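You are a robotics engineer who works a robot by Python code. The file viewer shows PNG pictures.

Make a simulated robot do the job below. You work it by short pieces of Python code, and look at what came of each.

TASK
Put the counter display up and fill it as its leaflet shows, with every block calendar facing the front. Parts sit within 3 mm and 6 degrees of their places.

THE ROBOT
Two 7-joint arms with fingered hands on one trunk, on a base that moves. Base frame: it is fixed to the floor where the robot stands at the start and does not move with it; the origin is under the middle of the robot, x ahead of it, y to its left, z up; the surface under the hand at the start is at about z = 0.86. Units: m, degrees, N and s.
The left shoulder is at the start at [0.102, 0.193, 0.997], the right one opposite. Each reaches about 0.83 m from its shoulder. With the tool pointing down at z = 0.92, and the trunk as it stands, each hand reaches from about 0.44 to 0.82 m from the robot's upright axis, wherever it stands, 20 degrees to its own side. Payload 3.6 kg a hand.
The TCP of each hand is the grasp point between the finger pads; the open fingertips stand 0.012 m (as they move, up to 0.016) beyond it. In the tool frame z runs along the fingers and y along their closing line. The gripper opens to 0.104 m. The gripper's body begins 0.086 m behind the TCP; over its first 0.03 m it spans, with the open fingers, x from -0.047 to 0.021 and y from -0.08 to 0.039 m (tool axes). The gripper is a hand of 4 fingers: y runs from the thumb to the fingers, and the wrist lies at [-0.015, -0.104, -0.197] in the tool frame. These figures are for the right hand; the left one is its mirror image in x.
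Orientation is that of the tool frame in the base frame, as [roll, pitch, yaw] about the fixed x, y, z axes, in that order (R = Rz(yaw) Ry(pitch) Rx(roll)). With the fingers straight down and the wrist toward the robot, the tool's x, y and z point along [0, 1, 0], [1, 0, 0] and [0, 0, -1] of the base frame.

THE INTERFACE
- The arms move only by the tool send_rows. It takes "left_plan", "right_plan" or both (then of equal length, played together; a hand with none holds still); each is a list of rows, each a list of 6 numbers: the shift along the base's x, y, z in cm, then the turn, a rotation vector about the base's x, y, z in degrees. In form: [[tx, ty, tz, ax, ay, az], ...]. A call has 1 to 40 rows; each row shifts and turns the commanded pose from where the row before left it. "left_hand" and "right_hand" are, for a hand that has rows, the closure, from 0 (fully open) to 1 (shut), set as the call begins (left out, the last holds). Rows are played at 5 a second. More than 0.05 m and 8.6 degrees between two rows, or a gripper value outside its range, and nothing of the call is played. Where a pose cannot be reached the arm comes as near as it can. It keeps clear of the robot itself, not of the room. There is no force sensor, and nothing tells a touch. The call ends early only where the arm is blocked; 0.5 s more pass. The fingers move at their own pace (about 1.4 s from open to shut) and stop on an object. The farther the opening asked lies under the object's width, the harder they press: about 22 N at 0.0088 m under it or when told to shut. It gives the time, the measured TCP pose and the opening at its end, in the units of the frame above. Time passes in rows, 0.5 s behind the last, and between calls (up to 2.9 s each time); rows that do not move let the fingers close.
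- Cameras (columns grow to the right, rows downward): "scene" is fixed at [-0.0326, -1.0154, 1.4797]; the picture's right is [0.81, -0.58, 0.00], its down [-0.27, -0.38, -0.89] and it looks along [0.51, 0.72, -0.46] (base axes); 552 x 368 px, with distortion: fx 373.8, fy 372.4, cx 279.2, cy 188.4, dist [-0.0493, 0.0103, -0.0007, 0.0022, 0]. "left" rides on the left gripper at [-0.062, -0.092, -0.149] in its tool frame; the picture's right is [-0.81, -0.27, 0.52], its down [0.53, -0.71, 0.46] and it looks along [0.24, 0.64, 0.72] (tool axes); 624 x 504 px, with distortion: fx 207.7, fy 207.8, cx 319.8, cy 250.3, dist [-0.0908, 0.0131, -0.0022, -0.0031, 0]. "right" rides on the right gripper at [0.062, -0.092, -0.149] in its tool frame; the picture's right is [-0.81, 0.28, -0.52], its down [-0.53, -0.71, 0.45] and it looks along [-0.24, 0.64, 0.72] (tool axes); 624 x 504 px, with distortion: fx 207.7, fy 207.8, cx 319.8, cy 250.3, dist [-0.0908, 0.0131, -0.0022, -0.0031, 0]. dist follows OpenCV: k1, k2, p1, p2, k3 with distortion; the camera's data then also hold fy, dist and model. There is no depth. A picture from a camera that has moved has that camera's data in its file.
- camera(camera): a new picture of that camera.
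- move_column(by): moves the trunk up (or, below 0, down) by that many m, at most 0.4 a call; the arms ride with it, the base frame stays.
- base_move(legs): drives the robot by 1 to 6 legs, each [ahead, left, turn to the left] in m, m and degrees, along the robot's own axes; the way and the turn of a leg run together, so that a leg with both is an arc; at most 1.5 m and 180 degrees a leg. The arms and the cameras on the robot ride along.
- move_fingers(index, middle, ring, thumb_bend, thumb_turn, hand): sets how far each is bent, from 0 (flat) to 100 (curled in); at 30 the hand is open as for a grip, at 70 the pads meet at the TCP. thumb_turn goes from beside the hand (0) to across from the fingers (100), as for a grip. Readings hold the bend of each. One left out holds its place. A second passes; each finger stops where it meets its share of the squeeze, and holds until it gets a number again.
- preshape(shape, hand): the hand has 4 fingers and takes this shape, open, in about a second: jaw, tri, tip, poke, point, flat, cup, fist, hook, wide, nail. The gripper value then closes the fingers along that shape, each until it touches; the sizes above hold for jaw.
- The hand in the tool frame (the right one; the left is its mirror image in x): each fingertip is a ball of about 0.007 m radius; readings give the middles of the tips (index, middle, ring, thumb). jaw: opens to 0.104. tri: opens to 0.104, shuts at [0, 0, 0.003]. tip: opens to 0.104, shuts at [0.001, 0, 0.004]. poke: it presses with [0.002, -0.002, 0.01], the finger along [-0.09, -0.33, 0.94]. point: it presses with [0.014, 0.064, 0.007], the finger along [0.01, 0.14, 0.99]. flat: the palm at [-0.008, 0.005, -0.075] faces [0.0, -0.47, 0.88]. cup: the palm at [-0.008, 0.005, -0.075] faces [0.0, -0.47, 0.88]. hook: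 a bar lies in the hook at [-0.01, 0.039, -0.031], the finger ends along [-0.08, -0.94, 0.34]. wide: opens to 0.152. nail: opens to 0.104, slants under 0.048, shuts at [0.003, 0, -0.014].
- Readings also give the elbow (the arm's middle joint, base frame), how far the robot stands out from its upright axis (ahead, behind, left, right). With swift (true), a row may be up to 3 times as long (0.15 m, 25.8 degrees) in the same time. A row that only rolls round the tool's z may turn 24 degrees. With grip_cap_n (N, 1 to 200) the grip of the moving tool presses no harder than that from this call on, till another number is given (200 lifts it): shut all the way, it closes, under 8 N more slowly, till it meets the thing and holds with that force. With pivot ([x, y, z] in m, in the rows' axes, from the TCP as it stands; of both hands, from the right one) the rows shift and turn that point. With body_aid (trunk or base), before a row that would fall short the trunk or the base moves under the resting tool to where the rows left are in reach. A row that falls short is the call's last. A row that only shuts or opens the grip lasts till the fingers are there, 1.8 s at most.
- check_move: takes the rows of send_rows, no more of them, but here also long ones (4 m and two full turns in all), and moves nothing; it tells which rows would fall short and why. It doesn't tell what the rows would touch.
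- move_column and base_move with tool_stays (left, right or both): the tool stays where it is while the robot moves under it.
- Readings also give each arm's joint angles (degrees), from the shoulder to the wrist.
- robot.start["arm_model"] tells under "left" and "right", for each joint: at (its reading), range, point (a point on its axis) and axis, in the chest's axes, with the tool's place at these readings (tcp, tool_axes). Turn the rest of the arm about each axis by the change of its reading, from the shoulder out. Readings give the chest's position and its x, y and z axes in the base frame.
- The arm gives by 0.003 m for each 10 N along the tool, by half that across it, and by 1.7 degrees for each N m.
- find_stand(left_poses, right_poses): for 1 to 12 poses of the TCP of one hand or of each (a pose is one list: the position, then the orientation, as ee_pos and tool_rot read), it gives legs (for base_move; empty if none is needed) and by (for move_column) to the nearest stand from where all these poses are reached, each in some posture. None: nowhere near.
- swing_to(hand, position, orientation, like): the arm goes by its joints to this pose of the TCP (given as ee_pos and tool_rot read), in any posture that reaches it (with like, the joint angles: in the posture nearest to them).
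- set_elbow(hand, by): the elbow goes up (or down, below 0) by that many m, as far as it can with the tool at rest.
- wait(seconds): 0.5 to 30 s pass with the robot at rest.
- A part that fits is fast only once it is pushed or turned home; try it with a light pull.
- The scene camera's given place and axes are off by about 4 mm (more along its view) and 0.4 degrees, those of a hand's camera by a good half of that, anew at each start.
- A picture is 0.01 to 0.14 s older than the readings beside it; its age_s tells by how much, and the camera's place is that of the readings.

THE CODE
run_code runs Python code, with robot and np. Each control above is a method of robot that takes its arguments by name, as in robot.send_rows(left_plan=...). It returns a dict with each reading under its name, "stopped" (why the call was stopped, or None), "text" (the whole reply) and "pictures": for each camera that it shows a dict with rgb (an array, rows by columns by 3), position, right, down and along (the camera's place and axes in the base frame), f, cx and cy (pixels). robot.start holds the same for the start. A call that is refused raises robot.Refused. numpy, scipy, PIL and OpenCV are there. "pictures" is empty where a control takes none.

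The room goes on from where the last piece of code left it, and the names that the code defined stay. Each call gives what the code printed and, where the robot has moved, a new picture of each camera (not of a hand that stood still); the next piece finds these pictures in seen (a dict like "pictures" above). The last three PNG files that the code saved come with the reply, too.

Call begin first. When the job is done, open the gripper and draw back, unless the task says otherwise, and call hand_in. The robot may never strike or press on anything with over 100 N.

Request:
begin()

```text
The code runs in /workdir/runs/start0.
clock: 0.0
left_ee_pos: [0.4456, 0.2334, 1.1034]
left_tool_rot: [179.9, 0.0, 90.0]
left_gripper_width: 0.1034
left_shape: jaw
left_bend: [30.0, 30.0, 30.0, 30.0, 97.0]
left_fingertips: [[-0.0057, 0.0583, 0.0034], [0.0103, 0.0589, 0.0039], [0.0279, 0.06, 0.0004], [-0.0005, -0.0595, 0.0015]]
left_joint angles: [152.8, 56.0, -55.4, 110.5, 92.0, -115.2, 52.9]
left_elbow: [0.2724, 0.4376, 1.094]
right_ee_pos: [0.5244, -0.1687, 1.1671]
right_tool_rot: [179.9, 0.0, 90.0]
right_gripper_width: 0.1038
right_shape: jaw
right_bend: [30.0, 30.0, 30.0, 30.0, 97.0]
right_fingertips: [[0.0062, 0.0577, 0.0029], [-0.0107, 0.0587, 0.0037], [-0.0279, 0.0587, 0.0001], [0.0007, -0.0595, 0.0023]]
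right_joint angles: [158.4, 34.8, -60.0, 83.5, -99.2, 115.2, -134.8]
right_elbow: [0.3276, -0.3494, 1.1486]
trunk travel left (down, up): [-0.225, 0.311]
robot x, y, heading: [-0.0028, -0.0015, 0.1]
stands out: [0.601, 0.294, 0.514, 0.428]
chest position: [0.0855, -0.0006, 1.0087]
chest axes: [[0.7872, 0.0, -0.6166], [0.0, 1.0, 0.0], [0.6166, 0.0, 0.7872]]
at 0 s; pictures: scene, right, left
```

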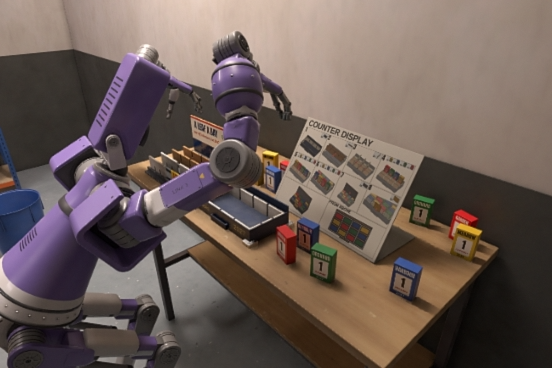

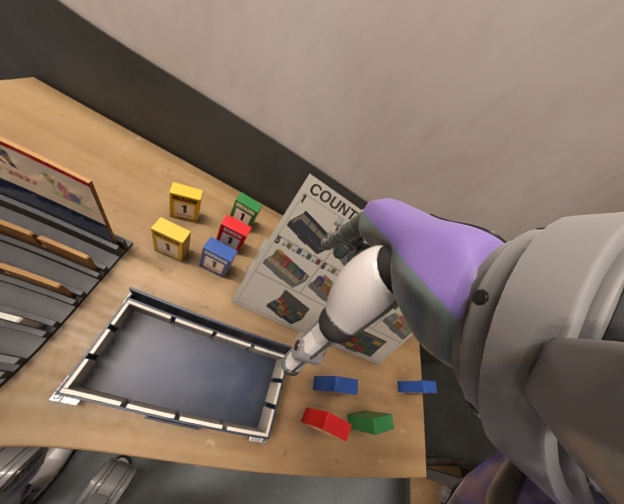

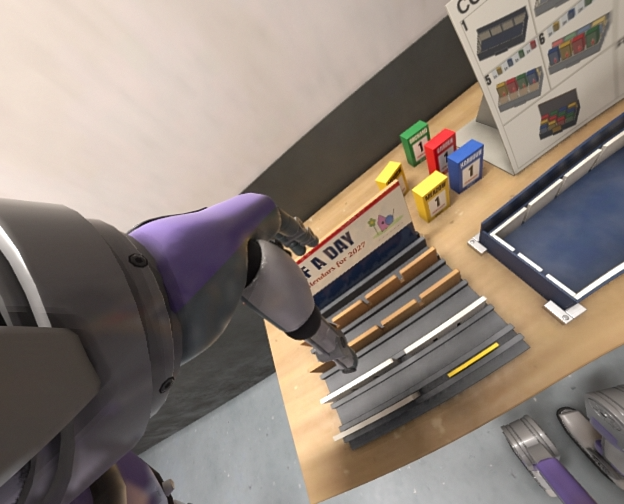

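```python
from PIL import Image
import cv2, os
print(robot.start.keys())
P=robot.start['pictures']
for k,v in P.items():
    print(k,{kk:(vv if kk!='rgb' else vv.shape) for kk,vv in v.items()})
def save(img,name,box=None,s=2):
    im=Image.fromarray(img)
    if box: im=im.crop(box)
    im=im.resize((int(im.width*s),int(im.height*s)),Image.LANCZOS); im.save(name)
save(P['scene']['rgb'],'a.png',(130,90,510,320),4)
save(P['right']['rgb'],'b.png',(0,120,460,480),3)
save(P['left']['rgb'],'c.png',(260,0,624,480),3)
print(robot.start['arm_model'])
```

```text
dict_keys(['stopped', 'text', 'clock', 'left_ee_pos', 'left_tool_rot', 'left_gripper_width', 'left_shape', 'left_bend', 'left_fingertips', 'left_joint angles', 'left_elbow', 'right_ee_pos', 'right_tool_rot', 'right_gripper_width', 'right_shape', 'right_bend', 'right_fingertips', 'right_joint angles', 'right_elbow', 'trunk travel left (down, up)', 'robot x, y, heading', 'stands out', 'chest position', 'chest axes', 'pictures', 'arm_model'])
scene {'position': array([-0.0326, -1.0154,  1.4797]), 'right': array([ 0.8148, -0.5798,  0.    ]), 'down': array([-0.2688, -0.3778, -0.886 ]), 'along': array([ 0.5137,  0.7219, -0.4637]), 'f': 373.8, 'cx': 279.2, 'cy': 188.4, 'fy': 372.4, 'dist': array([-0.0493,  0.0103, -0.0007,  0.0022,  0.    ]), 'model': 'radial', 'age_s': 0.107, 'rgb': (368, 552, 3)}
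right {'position': array([ 0.4331, -0.1068,  1.3157]), 'right': array([ 0.2749, -0.8102,  0.5177]), 'down': array([-0.7117, -0.5335, -0.4569]), 'along': array([ 0.6464, -0.2429, -0.7234]), 'f': 207.7, 'cx': 319.8, 'cy': 250.3, 'fy': 207.8, 'dist': array([-0.0908,  0.0131, -0.0022, -0.0031,  0.    ]), 'model': 'radial', 'age_s': 0.114, 'rgb': (504, 624, 3)}
left {'position': array([0.3545, 0.1714, 1.2527]), 'right': array([-0.2749, -0.8106, -0.517 ]), 'down': array([-0.7136,  0.5325, -0.4553]), 'along': array([ 0.6444,  0.2437, -0.7248]), 'f': 207.7, 'cx': 319.8, 'cy': 250.3, 'fy': 207.8, 'dist': array([-0.0908,  0.0131, -0.0022, -0.0031,  0.    ]), 'model': 'radial', 'age_s': 0.116, 'rgb': (504, 624, 3)}
{'left': {'at': [152.77, 56.0, -55.4, 110.52, 92.02, -115.17, 52.9], 'range': [[-66.0, 170.0], [-23.0, 147.0], [-147.0, 147.0], [2.0, 144.0], [-164.0, 164.0], [-115.0, 115.0], [-172.0, 172.0]], 'point': [[0.02, 0.1246, 0.0], [0.02, 0.1926, 0.0], [0.044, 0.2702, 0.0465], [0.0942, 0.4378, 0.1804], [0.0743, 0.3893, 0.2616], [0.0214, 0.2479, 0.3864], [0.0746, 0.2479, 0.3722]], 'axis': [[0.0, -1.0, 0.0], [-0.8892, 0.0, 0.4576], [-0.2559, -0.829, -0.4972], [0.9473, -0.3175, 0.0419], [0.2701, 0.7217, -0.6373], [-0.2054, -0.6034, -0.7705], [-0.9662, -0.0001, 0.2577]], 'slides': [False, False, False, False, False, False, False], 'tcp': [0.2253, 0.2329, 0.2955], 'tool_axes': [[-0.0001, 1.0, -0.0002], [0.7873, 0.0002, 0.6166], [0.6166, -0.0001, -0.7873]]}, 'right': {'at': [158.43, 34.77, -60.02, 83.54, -99.2, 115.16, -134.76], 'range': [[-66.0, 170.0], [-23.0, 147.0], [-147.0, 147.0], [2.0, 144.0], [-164.0, 164.0], [-115.0, 115.0], [-172.0, 172.0]], 'point': [[0.02, -0.1246, 0.0], [0.02, -0.1926, 0.0], [0.0483, -0.246, 0.0715], [0.106, -0.3498, 0.2571], [0.0928, -0.3094, 0.3439], [0.0444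, -0.1835, 0.4859], [0.0976, -0.1835, 0.4718]], 'axis': [[0.0, -1.0, 0.0], [0.93, 0.0, -0.3676], [0.302, -0.5702, 0.764], [-0.9103, -0.4105, 0.0534], [-0.2474, 0.6429, 0.7249], [-0.1821, 0.704, -0.6865], [0.9665, -0.0002, -0.2565]], 'slides': [False, False, False, False, False, False, False], 'tcp': [0.2484, -0.1685, 0.3953], 'tool_axes': [[0.0001, 1.0, -0.0002], [0.7865, 0.0, 0.6175], [0.6175, -0.0002, -0.7865]]}}
at 0 s; pictures: a.png, b.png, c.png
```

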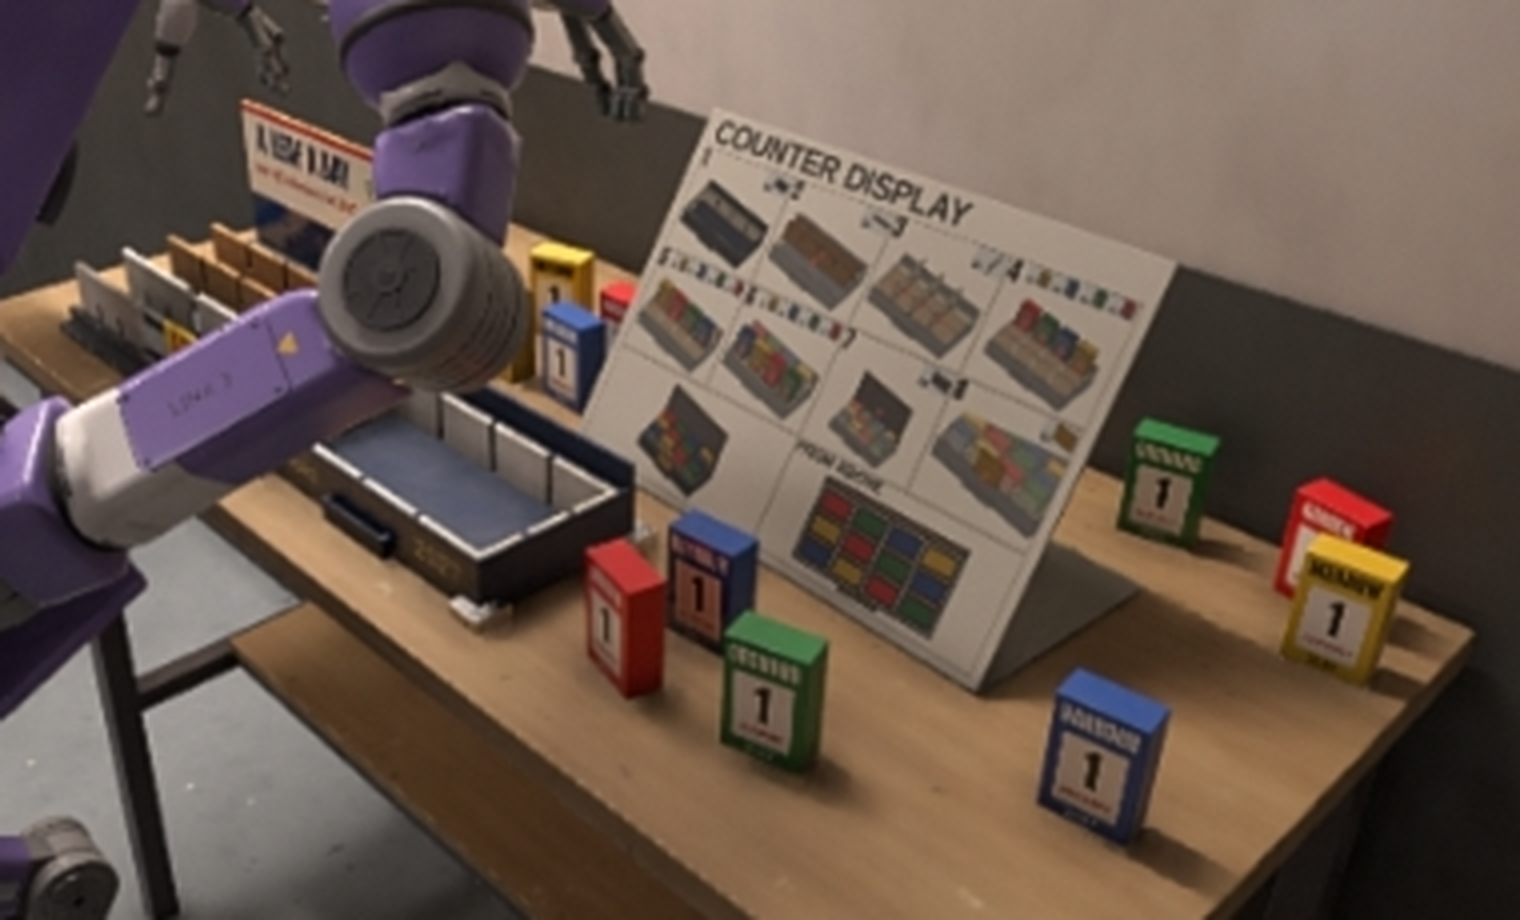

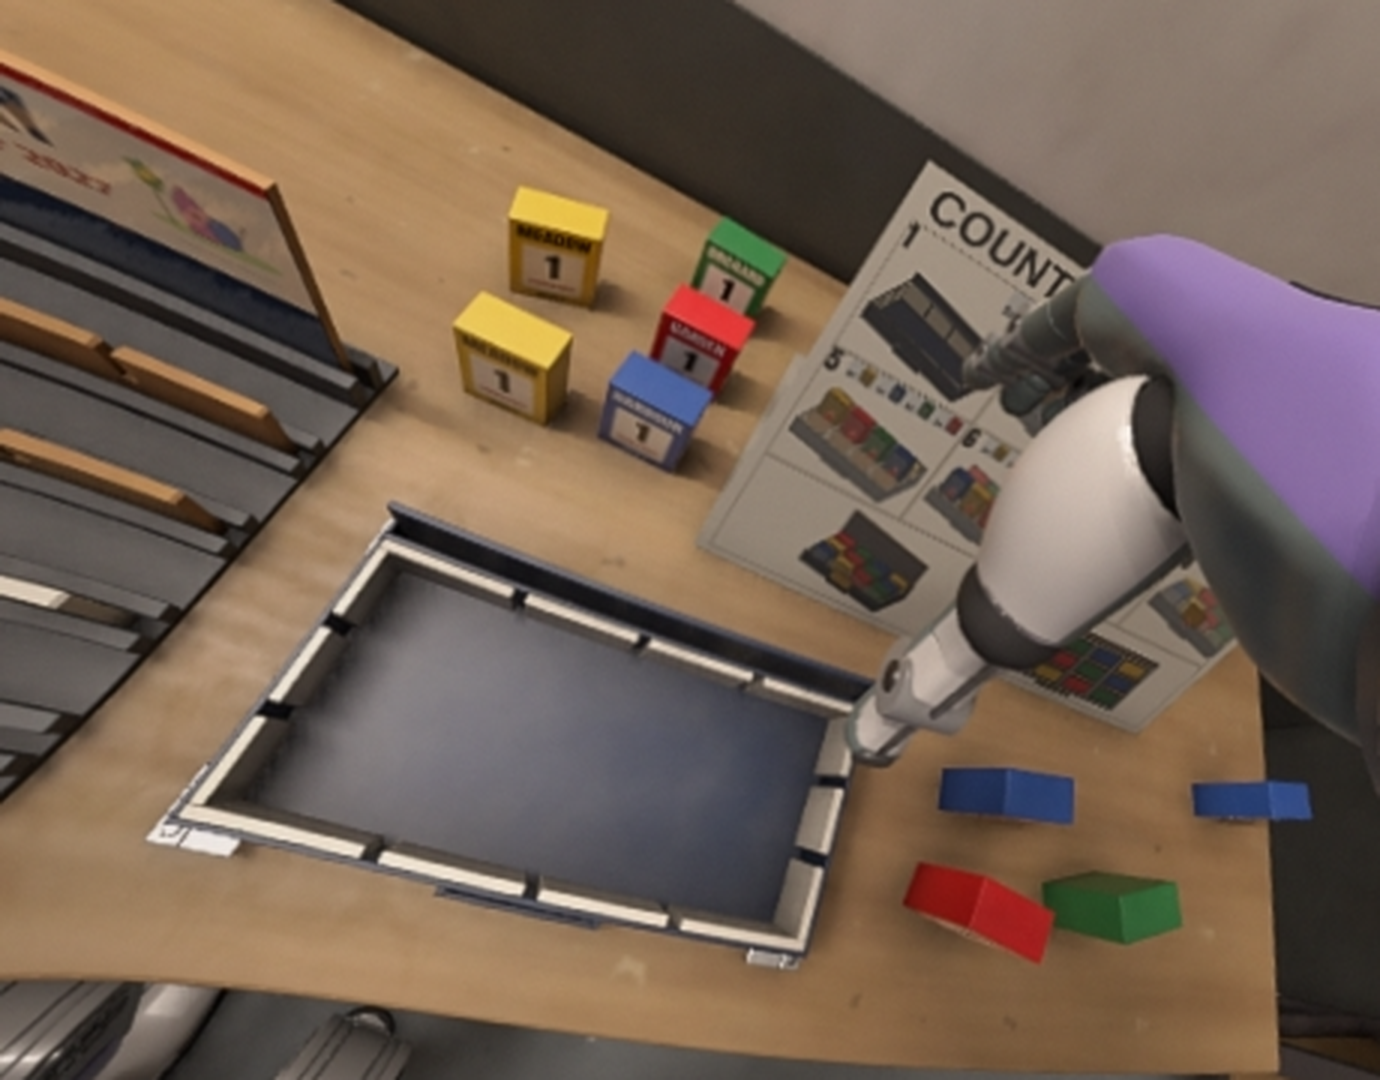

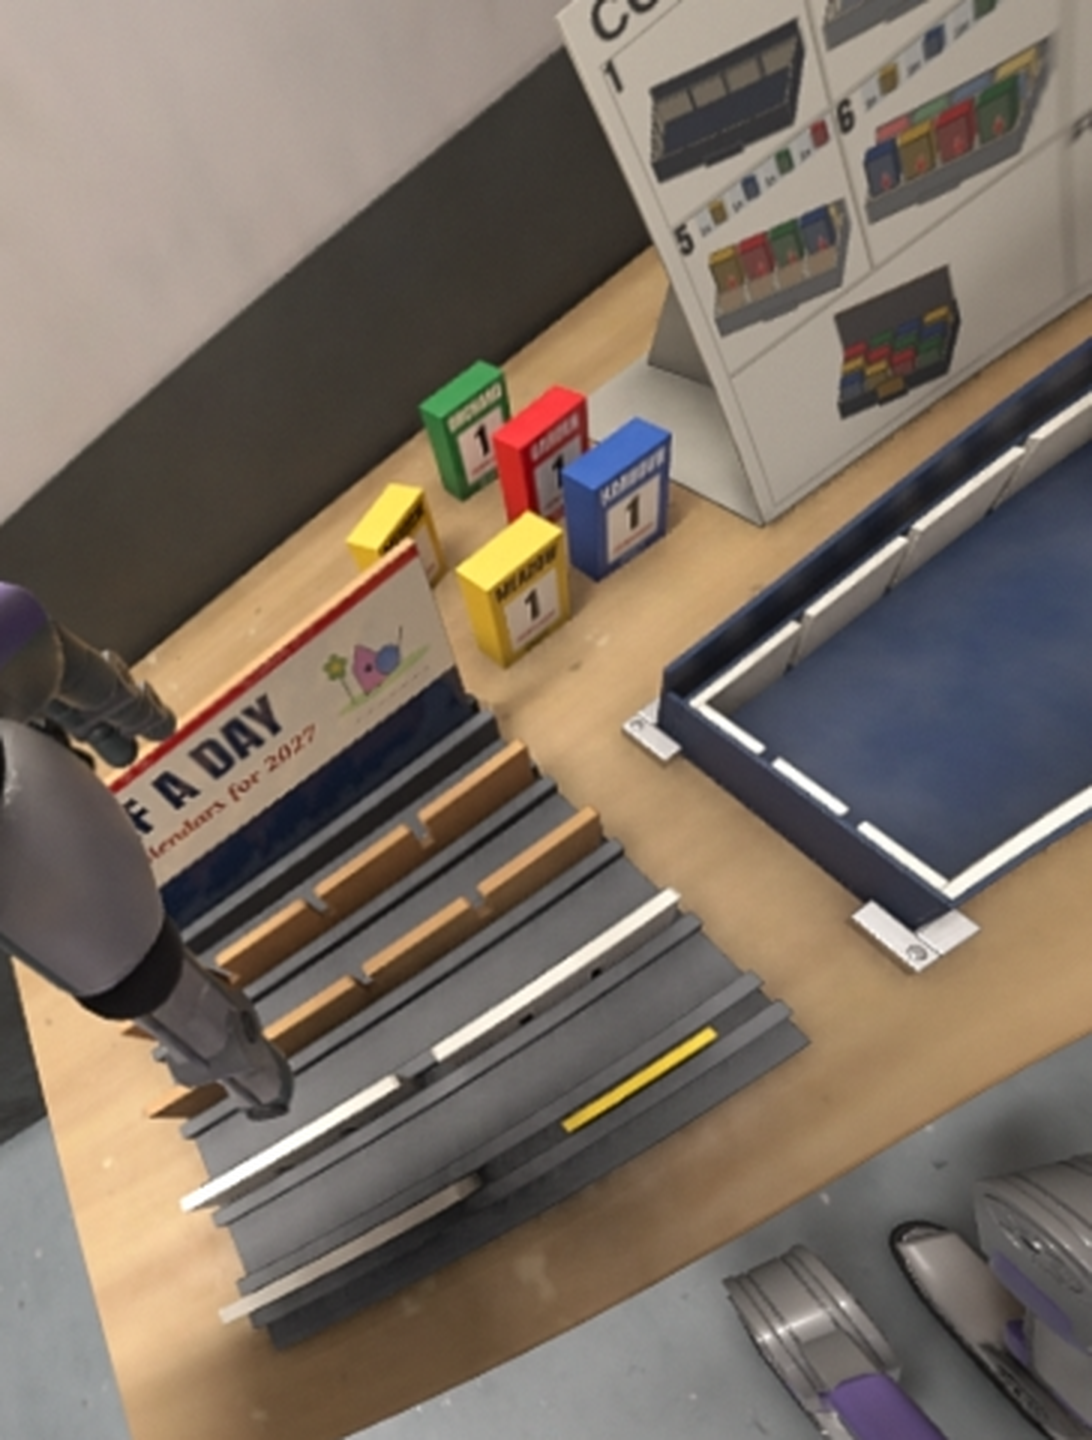

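```python
from scipy.spatial.transform import Rotation as Rot
from PIL import ImageDraw
np.set_printoptions(precision=4,suppress=True,linewidth=160)
def Kof(c): return np.array([[c['f'],0,c['cx']],[0,c.get('fy',c['f']),c['cy']],[0,0,1.]])
def Rof(c):
    M=np.array([c['right'],c['down'],c['along']],float)
    U,_,Vt=np.linalg.svd(M); return U@Vt
def ray(c,uv):
    p=cv2.undistortPointsIter(np.array([[uv]],float),Kof(c),np.array(c['dist'],float),None,None,(3,100,1e-10))[0,0]
    d=Rof(c).T@np.array([p[0],p[1],1.]); return np.array(c['position'],float),d/np.linalg.norm(d)
def proj(c,X):
    X=np.atleast_2d(np.array(X,float)); Y=(X-c['position'])@Rof(c).T
    x=Y[:,0]/Y[:,2]; y=Y[:,1]/Y[:,2]; k1,k2,p1,p2,k3=c['dist']; r2=x*x+y*y
    f=1+k1*r2+k2*r2*r2+k3*r2**3
    xd=x*f+2*p1*x*y+p2*(r2+2*x*x); yd=y*f+p1*(r2+2*y*y)+2*p2*x*y
    return np.stack([c['f']*xd+c['cx'],c.get('fy',c['f'])*yd+c['cy']],1)
def onz(c,uv,z):
    o,d=ray(c,uv); return o+d*(z-o[2])/d[2]
def onplane(c,uv,p,n):
    o,d=ray(c,uv); return o+d*np.dot(np.array(p)-o,n)/np.dot(d,n)
def tri(obs):
    A=np.zeros((3,3)); b=np.zeros(3)
    for c,uv in obs:
        o,d=ray(c,uv); M=np.eye(3)-np.outer(d,d); A+=M; b+=M@o
    X=np.linalg.solve(A,b)
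    return X,[float(np.round(np.linalg.norm(proj(c,X)[0]-uv),1)) for c,uv in obs]
S0,R0,L0=P['scene'],P['right'],P['left']
def cb(x,y): return (x/3-0.5,120+y/3-0.5)
def cc(x,y): return (260+x/3-0.5,y/3-0.5)
def ca(x,y): return (130+x/4-0.5,90+y/4-0.5)
print('leaflet BL',tri([(R0,cb(697,547)),(L0,cc(763,524))]))
print('leaflet TL',tri([(R0,cb(930,160)),(L0,cc(558,15)),(S0,ca(716,108))]))
print('leaflet BR',tri([(R0,cb(1137,731)),(S0,ca(976,692))]))
print('tray back-left top',tri([(R0,cb(393,503)),(L0,cc(665,668))]))
print('tray FL inner top',tri([(R0,cb(190,812)),(L0,cc(945,890))]))
print('tray FR top',tri([(R0,cb(803,950)),(S0,ca(478,556))]))
print('header TR',tri([(R0,cb(273,185)),(L0,cc(412,541))]))
print('rack BR',tri([(R0,cb(398,372)),(L0,cc(478,697))]))
for n,uv in dict(rackFR=cc(808,1042),rackFL=cc(275,1347),tabFL=(310,500)).items(): print(n,onz(L0,uv,0.86))
print('table',onz(S0,(498,248),0.86),onz(R0,(426,477),0.86),onz(R0,(33,77),0.86))
```

```text
leaflet BL (array([ 0.5815, -0.118 ,  0.8692]), [1.3, 1.5])
leaflet TL (array([ 0.7291, -0.1081,  1.1272]), [0.7, 1.9, 0.4])
leaflet BR (array([ 0.6096, -0.5344,  0.863 ]), [0.3, 0.3])
tray back-left top (array([0.504 , 0.0232, 0.9343]), [1.2, 1.2])
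tray FL inner top (array([0.3657, 0.0031, 0.9126]), [1.9, 1.9])
tray FR top (array([ 0.3942, -0.2744,  0.9104]), [0.4, 0.2])
header TR (array([0.5613, 0.1051, 1.0505]), [1.0, 0.9])
rack BR (array([0.5783, 0.0922, 0.8854]), [0.7, 0.7])
rackFR [0.3413 0.0694 0.86  ]
rackFL [0.3077 0.3739 0.86  ]
tabFL [0.256  0.4725 0.86  ]
table [ 0.9393 -0.6928  0.86  ] [ 0.3906 -0.7522  0.86  ] [0.7996 0.5363 0.86  ]
at 0 s; pictures: none, as the robot has not moved
```

```python
ST=dict(robot.start)
def upd(r):
    for k,v in r.items():
        if k not in('pictures','text','stopped'): ST[k]=v
    if r.get('stopped'): print('STOPPED:',r['stopped'])
    return r
def pose(h):
    return np.array(ST[h+'_ee_pos'],float),Rot.from_euler('xyz',ST[h+'_tool_rot'],degrees=True)
RD=Rot.from_euler('xyz',[180,0,90],degrees=True)
def ori(yaw=0,pitch=0,roll=0):
    # pitch>0: fingers tilt forward (away from the robot); yaw about z last; roll about x
    return Rot.from_euler('z',yaw,degrees=True)*Rot.from_euler('x',roll,degrees=True)*Rot.from_euler('y',-pitch,degrees=True)*RD
def seg(p0,R0_,p1,R1,step=0.03,astep=7,n=None):
    dp=np.array(p1)-p0; rv=(R1*R0_.inv()).as_rotvec(degrees=True)
    if n is None: n=max(1,int(np.ceil(np.linalg.norm(dp)/step-1e-9)),int(np.ceil(np.linalg.norm(rv)/astep-1e-9)))
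    return [[float(v) for v in list(dp*100/n)+list(rv/n)] for _ in range(n)]
def eul(R): return [float(v) for v in R.as_euler('xyz',degrees=True)]
def chk(h,p,R):
    p0,Rr=pose(h); rows=seg(p0,Rr,p,R,0.045,8)
    r=robot.check_move(**{h+'_plan':rows}); return r['text']
print(chk('right',[0.55,-0.42,1.03],ori(-30,25)))
print(chk('right',[0.52,-0.36,1.05],ori(0,30)))
print(chk('right',[0.44,-0.12,0.95],ori(0,0)))
print(chk('left',[0.44,-0.12,0.95],ori(0,0)))
print(chk('left',[0.37,0.25,0.95],ori(0,0)))
r=robot.find_stand(left_poses=[[0.37,0.25,0.93,180,0,90],[0.55,0.25,1.1,180,0,90],[0.38,-0.13,0.93,180,0,90],[0.52,-0.13,1.1,180,0,90]]); print(r)
```

```text
every row is in reach
right fingertips at the last pose, as now bent (base frame): [[0.601, -0.442, 1.052], [0.594, -0.457, 1.052], [0.584, -0.471, 1.055], [0.506, -0.393, 1.004]]
every row is in reach
right fingertips at the last pose, as now bent (base frame): [[0.573, -0.354, 1.077], [0.574, -0.371, 1.077], [0.572, -0.388, 1.08], [0.471, -0.36, 1.019]]
every row is in reach
right fingertips at the last pose, as now bent (base frame): [[0.499, -0.114, 0.947], [0.5, -0.131, 0.946], [0.5, -0.148, 0.95], [0.382, -0.12, 0.949]]
every row is in reach
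left fingertips at the last pose, as now bent (base frame): [[0.498, -0.127, 0.947], [0.499, -0.11, 0.946], [0.5, -0.093, 0.95], [0.381, -0.121, 0.948]]
left hand would fall short: row 4 (row 4: joint 4 at its end (1 is at the shoulder); short by 0.009 m and 0.0 degrees; the last pose is in reach with the trunk moved by -0.05 m; with body_aid the robot looks for a place from which the rows are in reach)
left fingertips at the last pose, as now bent (base frame): [[0.428, 0.244, 0.947], [0.429, 0.261, 0.946], [0.43, 0.278, 0.95], [0.311, 0.25, 0.948]]
{'stopped': None, 'text': 'legs: [[0.0, -0.075, 0.0]]\nby: 0.0', 'legs': [[0.0, -0.075, 0.0]], 'by': 0.0, 'pictures': {}}
at 0 s; pictures: scene
```

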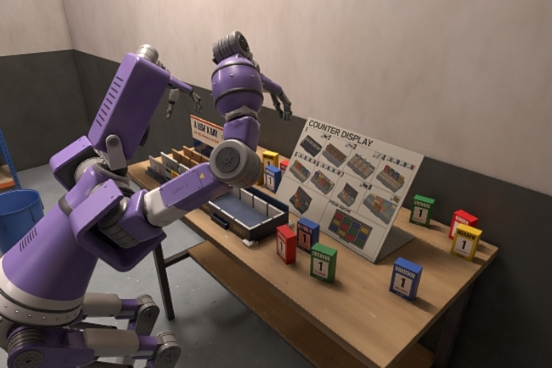

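```python
CMD={h:pose(h) for h in('left','right')}
PIC={}
LOG=[]
def send(h,rows,grip=None,**kw):
    r=None
    for i in range(0,len(rows),40):
        a={h+'_plan':rows[i:i+40]}
        if grip is not None and i==0: a[h+'_hand']=float(grip)
        a.update(kw)
        r=upd(robot.send_rows(**a))
        for k,v in r['pictures'].items(): PIC[k]=v
        if r.get('stopped'): break
    return r
def path(h,wps,grip=None,step=0.03,astep=7,quiet=False,frm=None,**kw):
    p0,Rr=frm if frm is not None else CMD[h]; rows=[]
    for w in wps:
        p=np.array(w[0],float) if w[0] is not None else p0
        R=w[1] if len(w)>1 and w[1] is not None else Rr
        st=w[2] if len(w)>2 else step
        rows+=seg(p0,Rr,p,R,st,astep); p0,Rr=p,R
    r=send(h,rows,grip,**kw)
    pm,Rm=pose(h); e=pm-p0; ea=(Rm*Rr.inv()).as_rotvec(degrees=True)
    CMD[h]=(p0,Rr) if not r.get('stopped') else (pm,Rm)
    if not quiet: print(h,'at',pm,ST[h+'_tool_rot'],'err mm',np.round(e*1000,1),'deg',np.round(ea,1),'w',ST[h+'_gripper_width'],'j',ST[h+'_joint angles'])
    return r
def go(h,p=None,R=None,**kw): return path(h,[(p,R)],**kw)
def cam(n):
    r=robot.camera(camera=n); PIC[n]=r['pictures'][n]; return PIC[n]
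r=go('right',[0.55,-0.42,1.06],ori(-30,25))
print(r['text'])
V1=cam('right')
save(V1['rgb'],'a.png',(0,0,400,400),3)
```

```text
right at [ 0.5511 -0.4185  1.0603] [155.2, 0.3, 60.2] err mm [1.1 1.5 0.3] deg [-0.2  0.3  0.2] w 0.1036 j [139.4, 75.4, -63.2, 112.8, -128.3, 93.1, -126.5]
clock: 2.5
left_ee_pos: [0.4456, 0.2337, 1.1033]
left_tool_rot: [179.9, 0.0, 90.0]
left_gripper_width: 0.1034
left_shape: jaw
left_bend: [30.0, 30.0, 30.0, 30.0, 97.0]
left_fingertips: [[-0.0057, 0.0583, 0.0034], [0.0103, 0.0589, 0.0039], [0.0279, 0.06, 0.0004], [-0.0005, -0.0595, 0.0015]]
left_joint angles: [152.8, 56.0, -55.4, 110.5, 92.0, -115.2, 52.9]
left_elbow: [0.2725, 0.437, 1.0936]
right_ee_pos: [0.5511, -0.4185, 1.0603]
right_tool_rot: [155.2, 0.3, 60.2]
right_gripper_width: 0.1036
right_shape: jaw
right_bend: [30.0, 30.0, 30.0, 30.0, 97.0]
right_fingertips: [[0.0062, 0.0577, 0.0029], [-0.0107, 0.0587, 0.0037], [-0.0279, 0.0587, 0.0001], [0.0007, -0.0595, 0.0023]]
right_joint angles: [139.4, 75.4, -63.2, 112.8, -128.3, 93.1, -126.5]
right_elbow: [0.2003, -0.4889, 1.0327]
right joints allow a turn about the tool's z of: [50.0, -30.0]
trunk travel left (down, up): [-0.225, 0.311]
robot x, y, heading: [-0.0028, -0.0015, 0.1]
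stands out: [0.613, 0.294, 0.514, 0.558]
chest position: [0.0855, -0.0004, 1.0087]
chest axes: [[0.7872, -0.0001, -0.6166], [0.0, 1.0, -0.0002], [0.6166, 0.0001, 0.7872]]
at 3 s; pictures: scene, right, a.png
```

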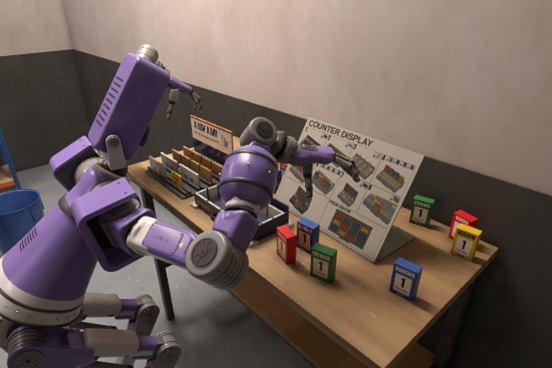

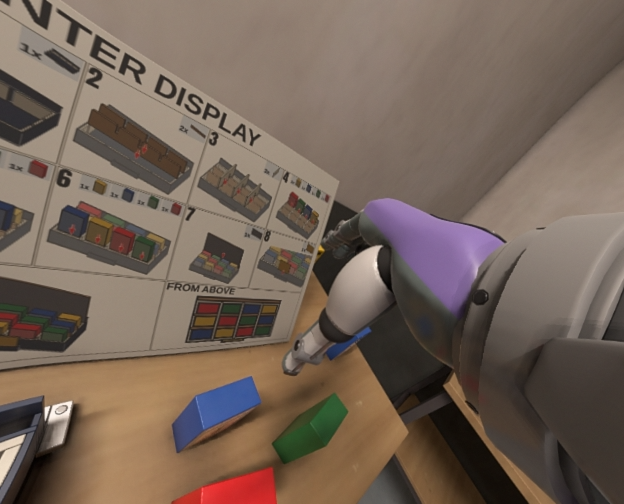

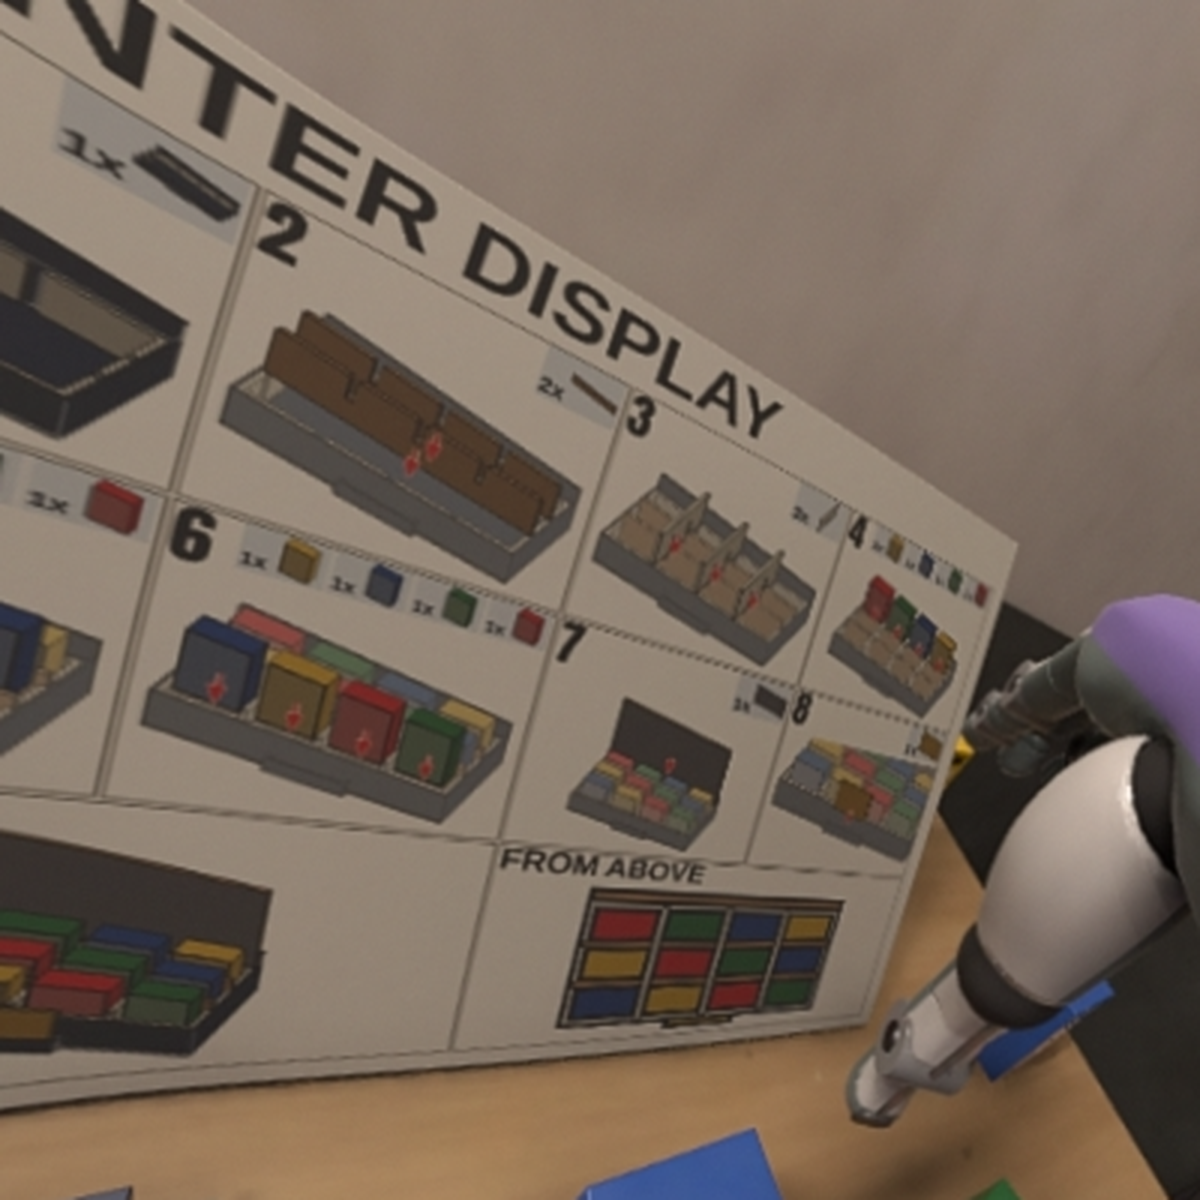

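```python
LB=np.array([0.5815,-0.118,0.865]);LRr=np.array([0.6096,-0.5344,0.863]);LT=np.array([0.7291,-0.1081,1.1272])
eu=(LRr-LB)/np.linalg.norm(LRr-LB); ev=LT-LB; ev-=eu*np.dot(ev,eu); Hh=np.linalg.norm(ev); ev/=Hh
def rect(c,o,eu,ev,u0,u1,v0,v1,res,gain=1.0):
    us=np.arange(u0,u1,res); vs=np.arange(v1,v0,-res)
    U,V=np.meshgrid(us,vs); X=np.array(o)+U[...,None]*np.array(eu)+V[...,None]*np.array(ev)
    Xf=X.reshape(-1,3); uv=proj(c,Xf)
    Y=(Xf-c['position'])@Rof(c).T
    bad=(Y[:,2]<=0.01)|(np.hypot(Y[:,0],Y[:,1])>2.6*np.abs(Y[:,2]))
    uv[bad]=-100
    uv=uv.reshape(U.shape+(2,)).astype(np.float32)
    im=cv2.remap(np.ascontiguousarray(c['rgb']),uv[...,0],uv[...,1],cv2.INTER_CUBIC)
    return np.clip(im.astype(float)*gain,0,255).astype(np.uint8)
Image.fromarray(rect(V1,LB,eu,ev,-0.01,0.43,-0.01,0.31,0.0003,1.5)).save('a.png')
go('right',[0.57,-0.56,1.06],ori(-30,25))
V2=cam('right')
Image.fromarray(rect(V2,LB,eu,ev,0.18,0.43,-0.01,0.31,0.00025,1.5)).save('b.png')
go('right',[0.55,-0.29,1.05],ori(-30,25))
V3=cam('right')
Image.fromarray(rect(V3,LB,eu,ev,-0.01,0.25,-0.01,0.31,0.00025,1.5)).save('c.png')
```

```text
right at [ 0.5718 -0.5589  1.06  ] [155.2, 0.2, 60.3] err mm [1.8 1.1 0. ] deg [-0.1  0.3  0.3] w 0.1036 j [135.8, 79.8, -60.6, 89.1, -124.7, 75.3, -148.4]
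right at [ 0.5513 -0.2905  1.0517] [155.2, 0.3, 60.1] err mm [ 1.3 -0.5  1.7] deg [-0.2  0.3  0.1] w 0.1036 j [140.9, 58.6, -66.2, 121.6, -131.5, 110.1, -108.7]
at 6 s; pictures: scene, right, a.png, b.png, c.png
```

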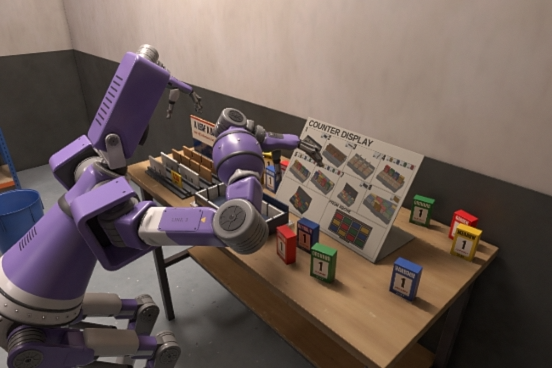

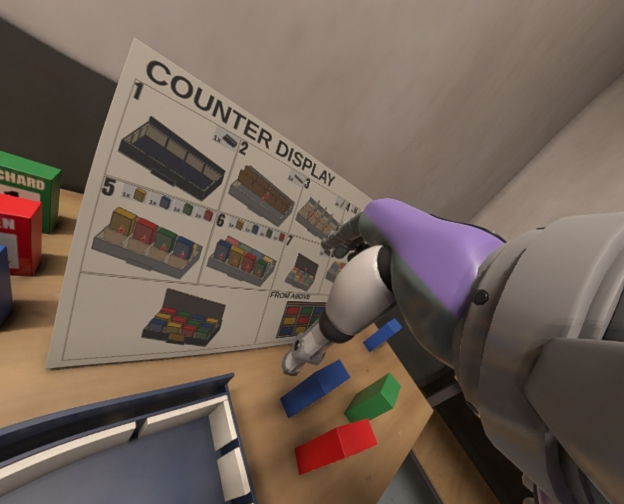

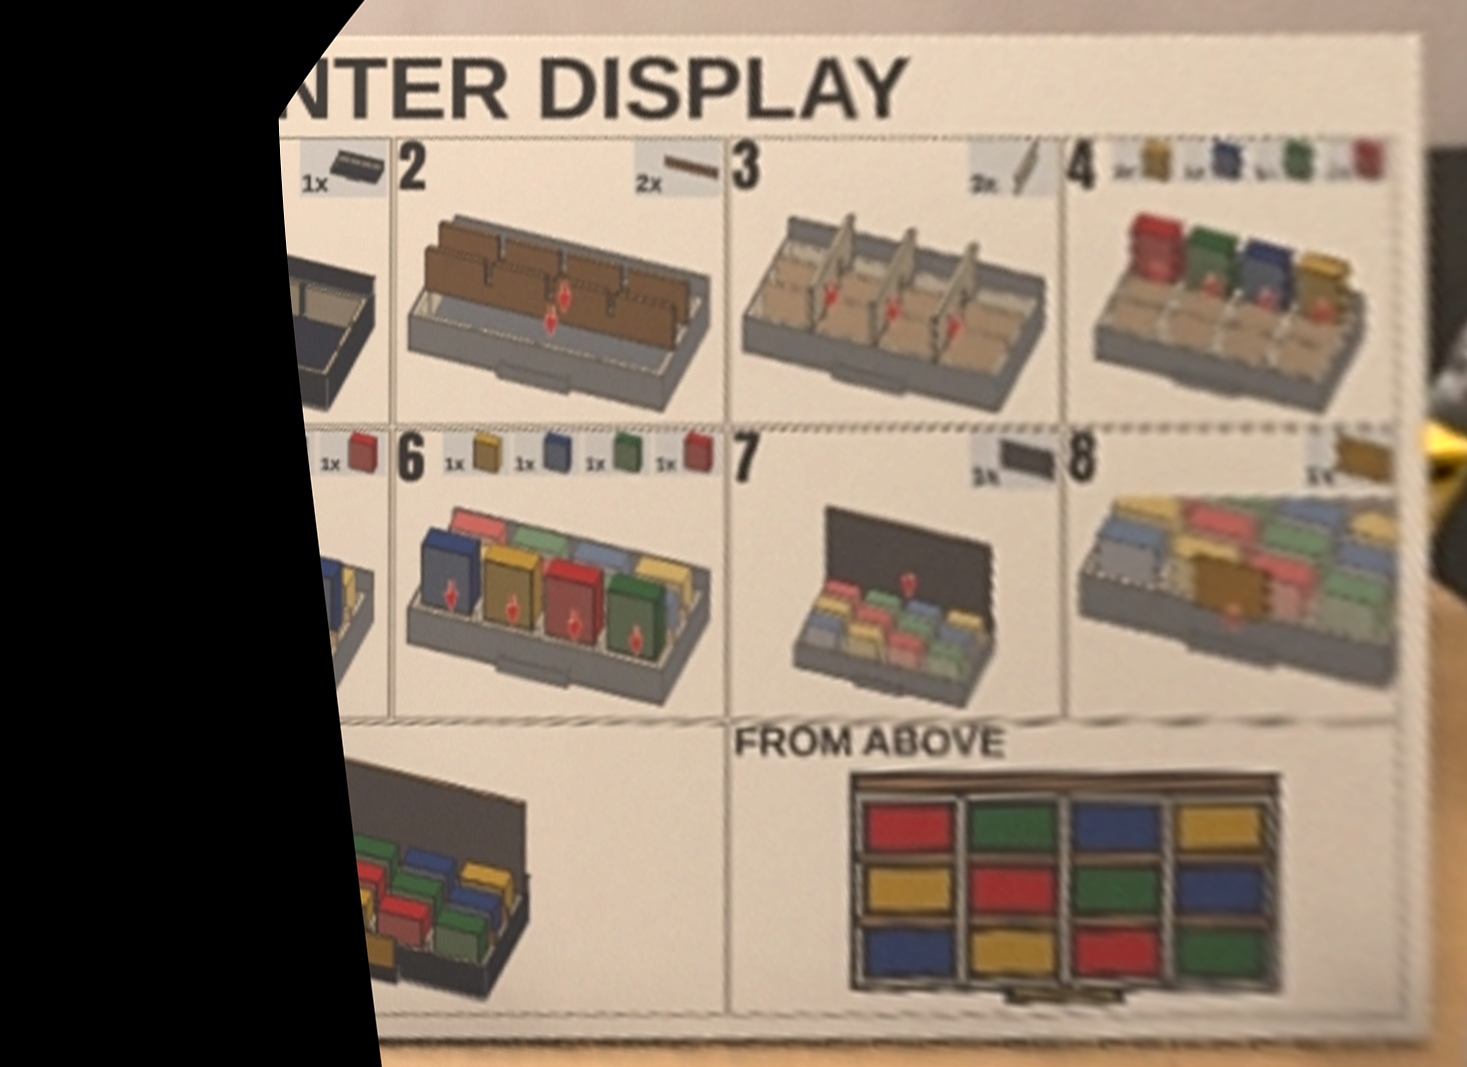

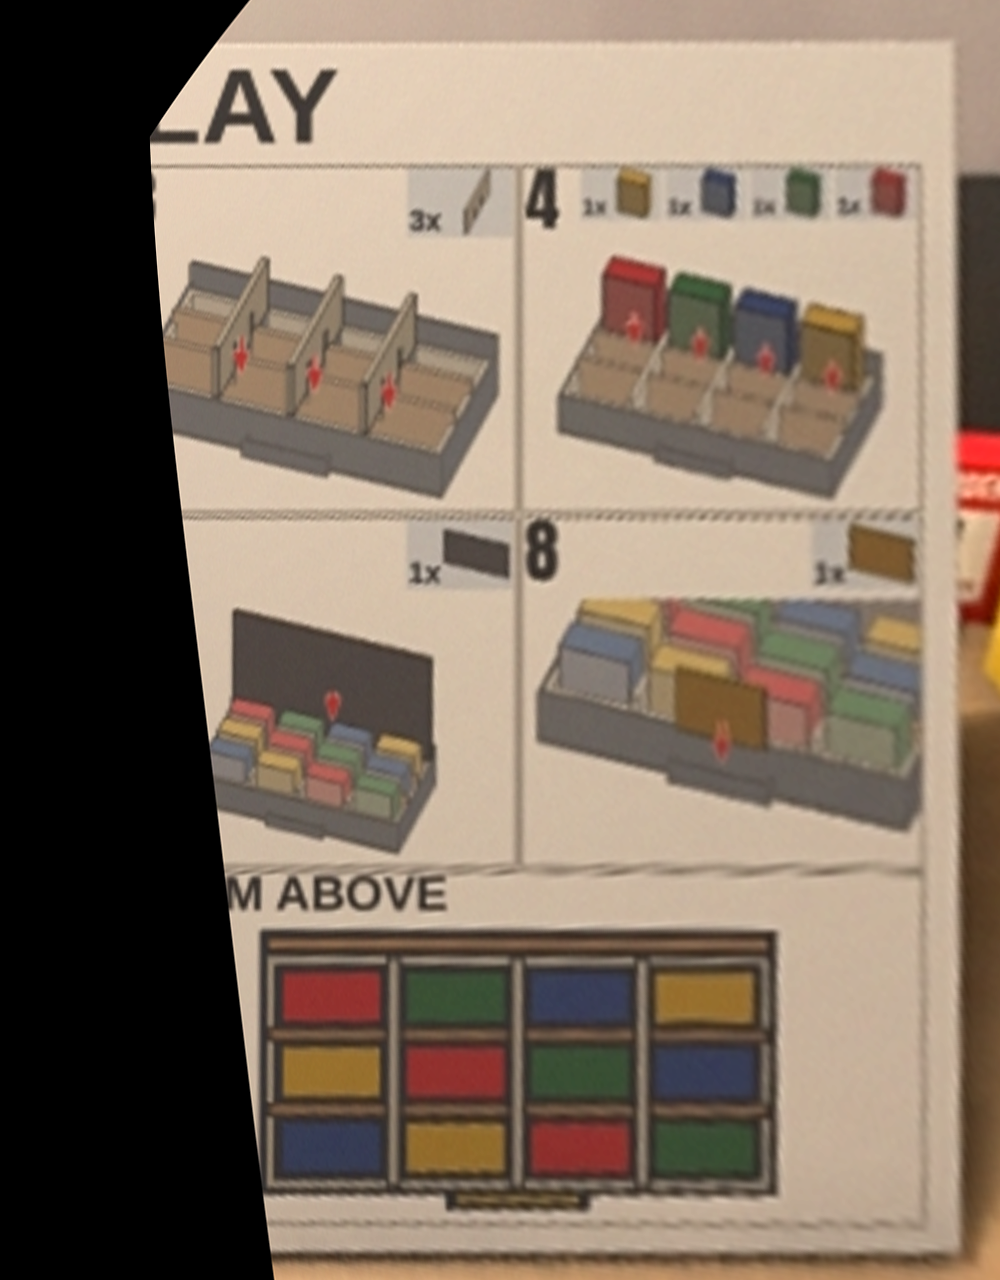

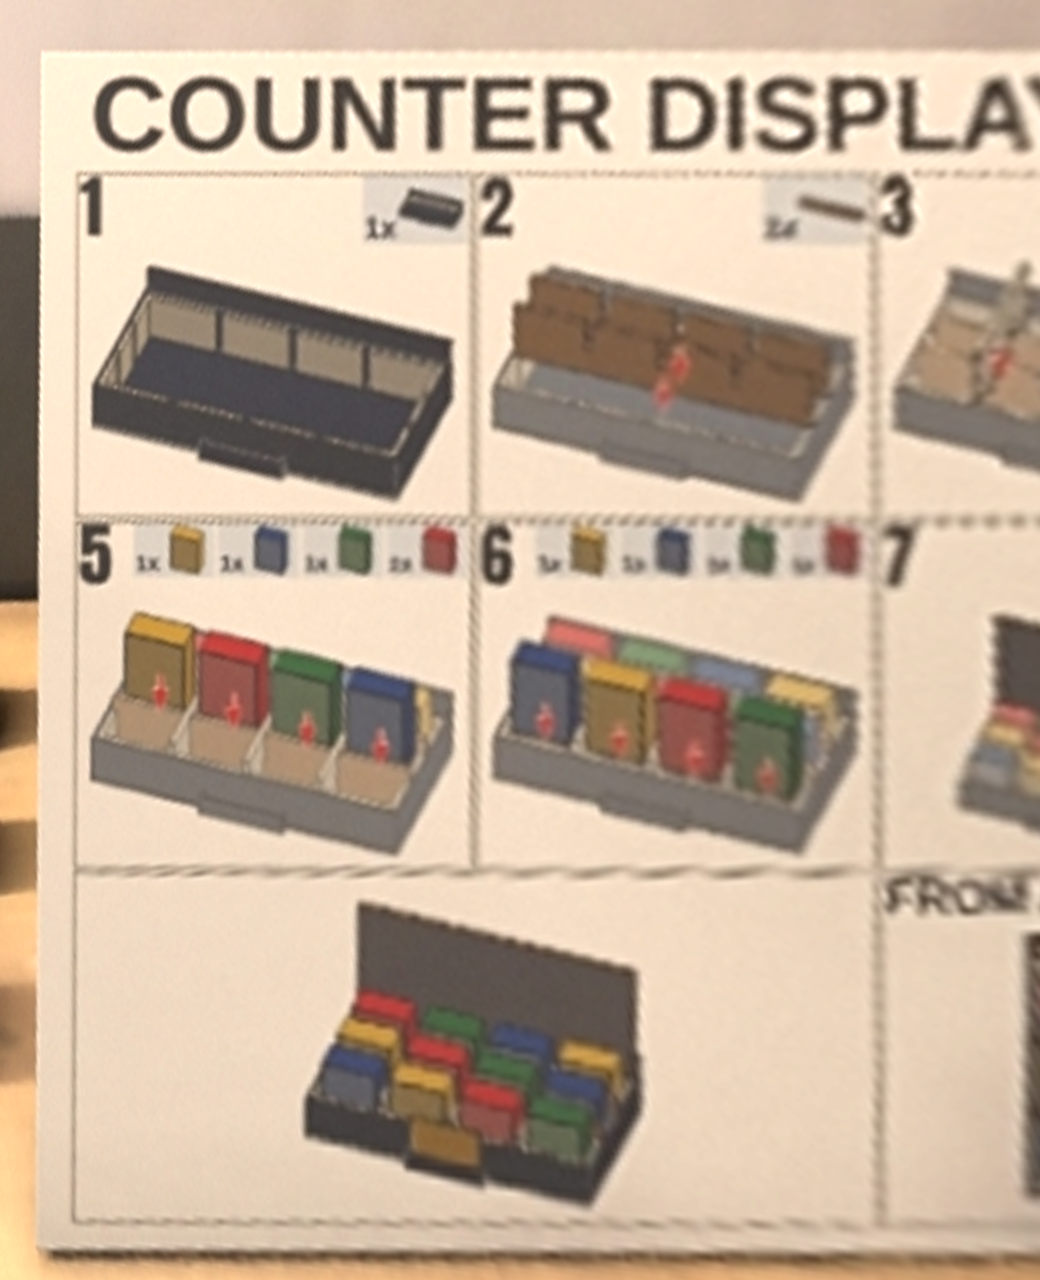

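```python
VIEWS=[]
def snap(h,tag=''):
    c=dict(cam(h)); c['hand']=h; c['tag']=tag; c['tcp'],c['Rt']=pose(h); c['id']=len(VIEWS); VIEWS.append(c); return c
def sheet(cs,name,cols=2,s=1.0):
    ims=[c['rgb'] if isinstance(c,dict) else c for c in cs]
    h,w=ims[0].shape[:2]; rows=(len(ims)+cols-1)//cols
    M=np.zeros((rows*h,cols*w,3),np.uint8)
    for i,im in enumerate(ims): M[i//cols*h:(i//cols+1)*h,i%cols*w:(i%cols+1)*w]=im
    save(M,name,None,s)
for c,t in((R0,'start'),(V1,'leaf'),(V2,'leaf'),(V3,'leaf')):
    c=dict(c); c['hand']='right'; c['tag']=t; c['id']=len(VIEWS); VIEWS.append(c)
c=dict(L0); c['hand']='left'; c['tag']='start'; c['id']=len(VIEWS); VIEWS.append(c)
new=[]
for p,R in [([0.47,-0.27,1.0],ori(0,0)),([0.47,-0.15,0.99],ori(0,0)),([0.48,-0.2,1.0],ori(35,0)),([0.45,-0.12,1.0],ori(70,0)),([0.47,-0.25,1.0],ori(20,20)),([0.47,-0.25,1.0],ori(-15,10))]:
    t=chk('right',p,R)
    if not t.startswith('every'): print(p,t); continue
    go('right',p,R); new.append(snap('right','tray'))
sheet(new,'a.png',2,1.2)
```

```text
right at [ 0.4701 -0.2696  1.0015] [-179.8, 0.0, 89.9] err mm [0.1 0.4 1.5] deg [ 0.   0.2 -0.1] w 0.1036 j [136.2, 70.0, -56.9, 121.7, -95.1, 100.1, -131.5]
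right at [ 0.4717 -0.1512  0.9915] [-179.8, 0.1, 89.7] err mm [ 1.7 -1.2  1.5] deg [-0.1  0.2 -0.3] w 0.1036 j [143.1, 51.1, -65.6, 125.2, -97.3, 103.7, -109.5]
right at [ 0.4809 -0.2002  1.0009] [179.8, 0.0, 125.0] err mm [ 0.9 -0.2  0.9] deg [ 0.1 -0.2  0. ] w 0.1036 j [134.2, 63.3, -56.4, 115.1, -82.5, 88.8, -159.9]
[0.45, -0.12, 1.0] right hand would fall short: row 5 (row 5: joint 6, 7 at its end (1 is at the shoulder); short by 0.015 m and 6.0 degrees; another posture of the arm reaches the last pose; with body_aid the robot looks for a place from which the rows are in reach)
right fingertips at the last pose, as now bent (base frame): [[0.465, -0.063, 0.997], [0.481, -0.068, 0.996], [0.497, -0.074, 1.0], [0.43, -0.175, 0.998]]
right at [ 0.4716 -0.2512  1.0007] [160.0, 0.3, 109.9] err mm [ 1.6 -1.2  0.7] deg [-0.3 -0.1 -0.1] w 0.1036 j [126.3, 86.9, -52.4, 132.6, -93.2, 66.0, -148.7]
right at [ 0.4711 -0.2499  1.0021] [170.0, -0.3, 74.8] err mm [1.1 0.1 2.1] deg [ 0.3 -0.1 -0.2] w 0.1036 j [135.5, 65.6, -56.5, 132.6, -108.0, 107.8, -109.0]
at 14 s; pictures: scene, right, a.png
```

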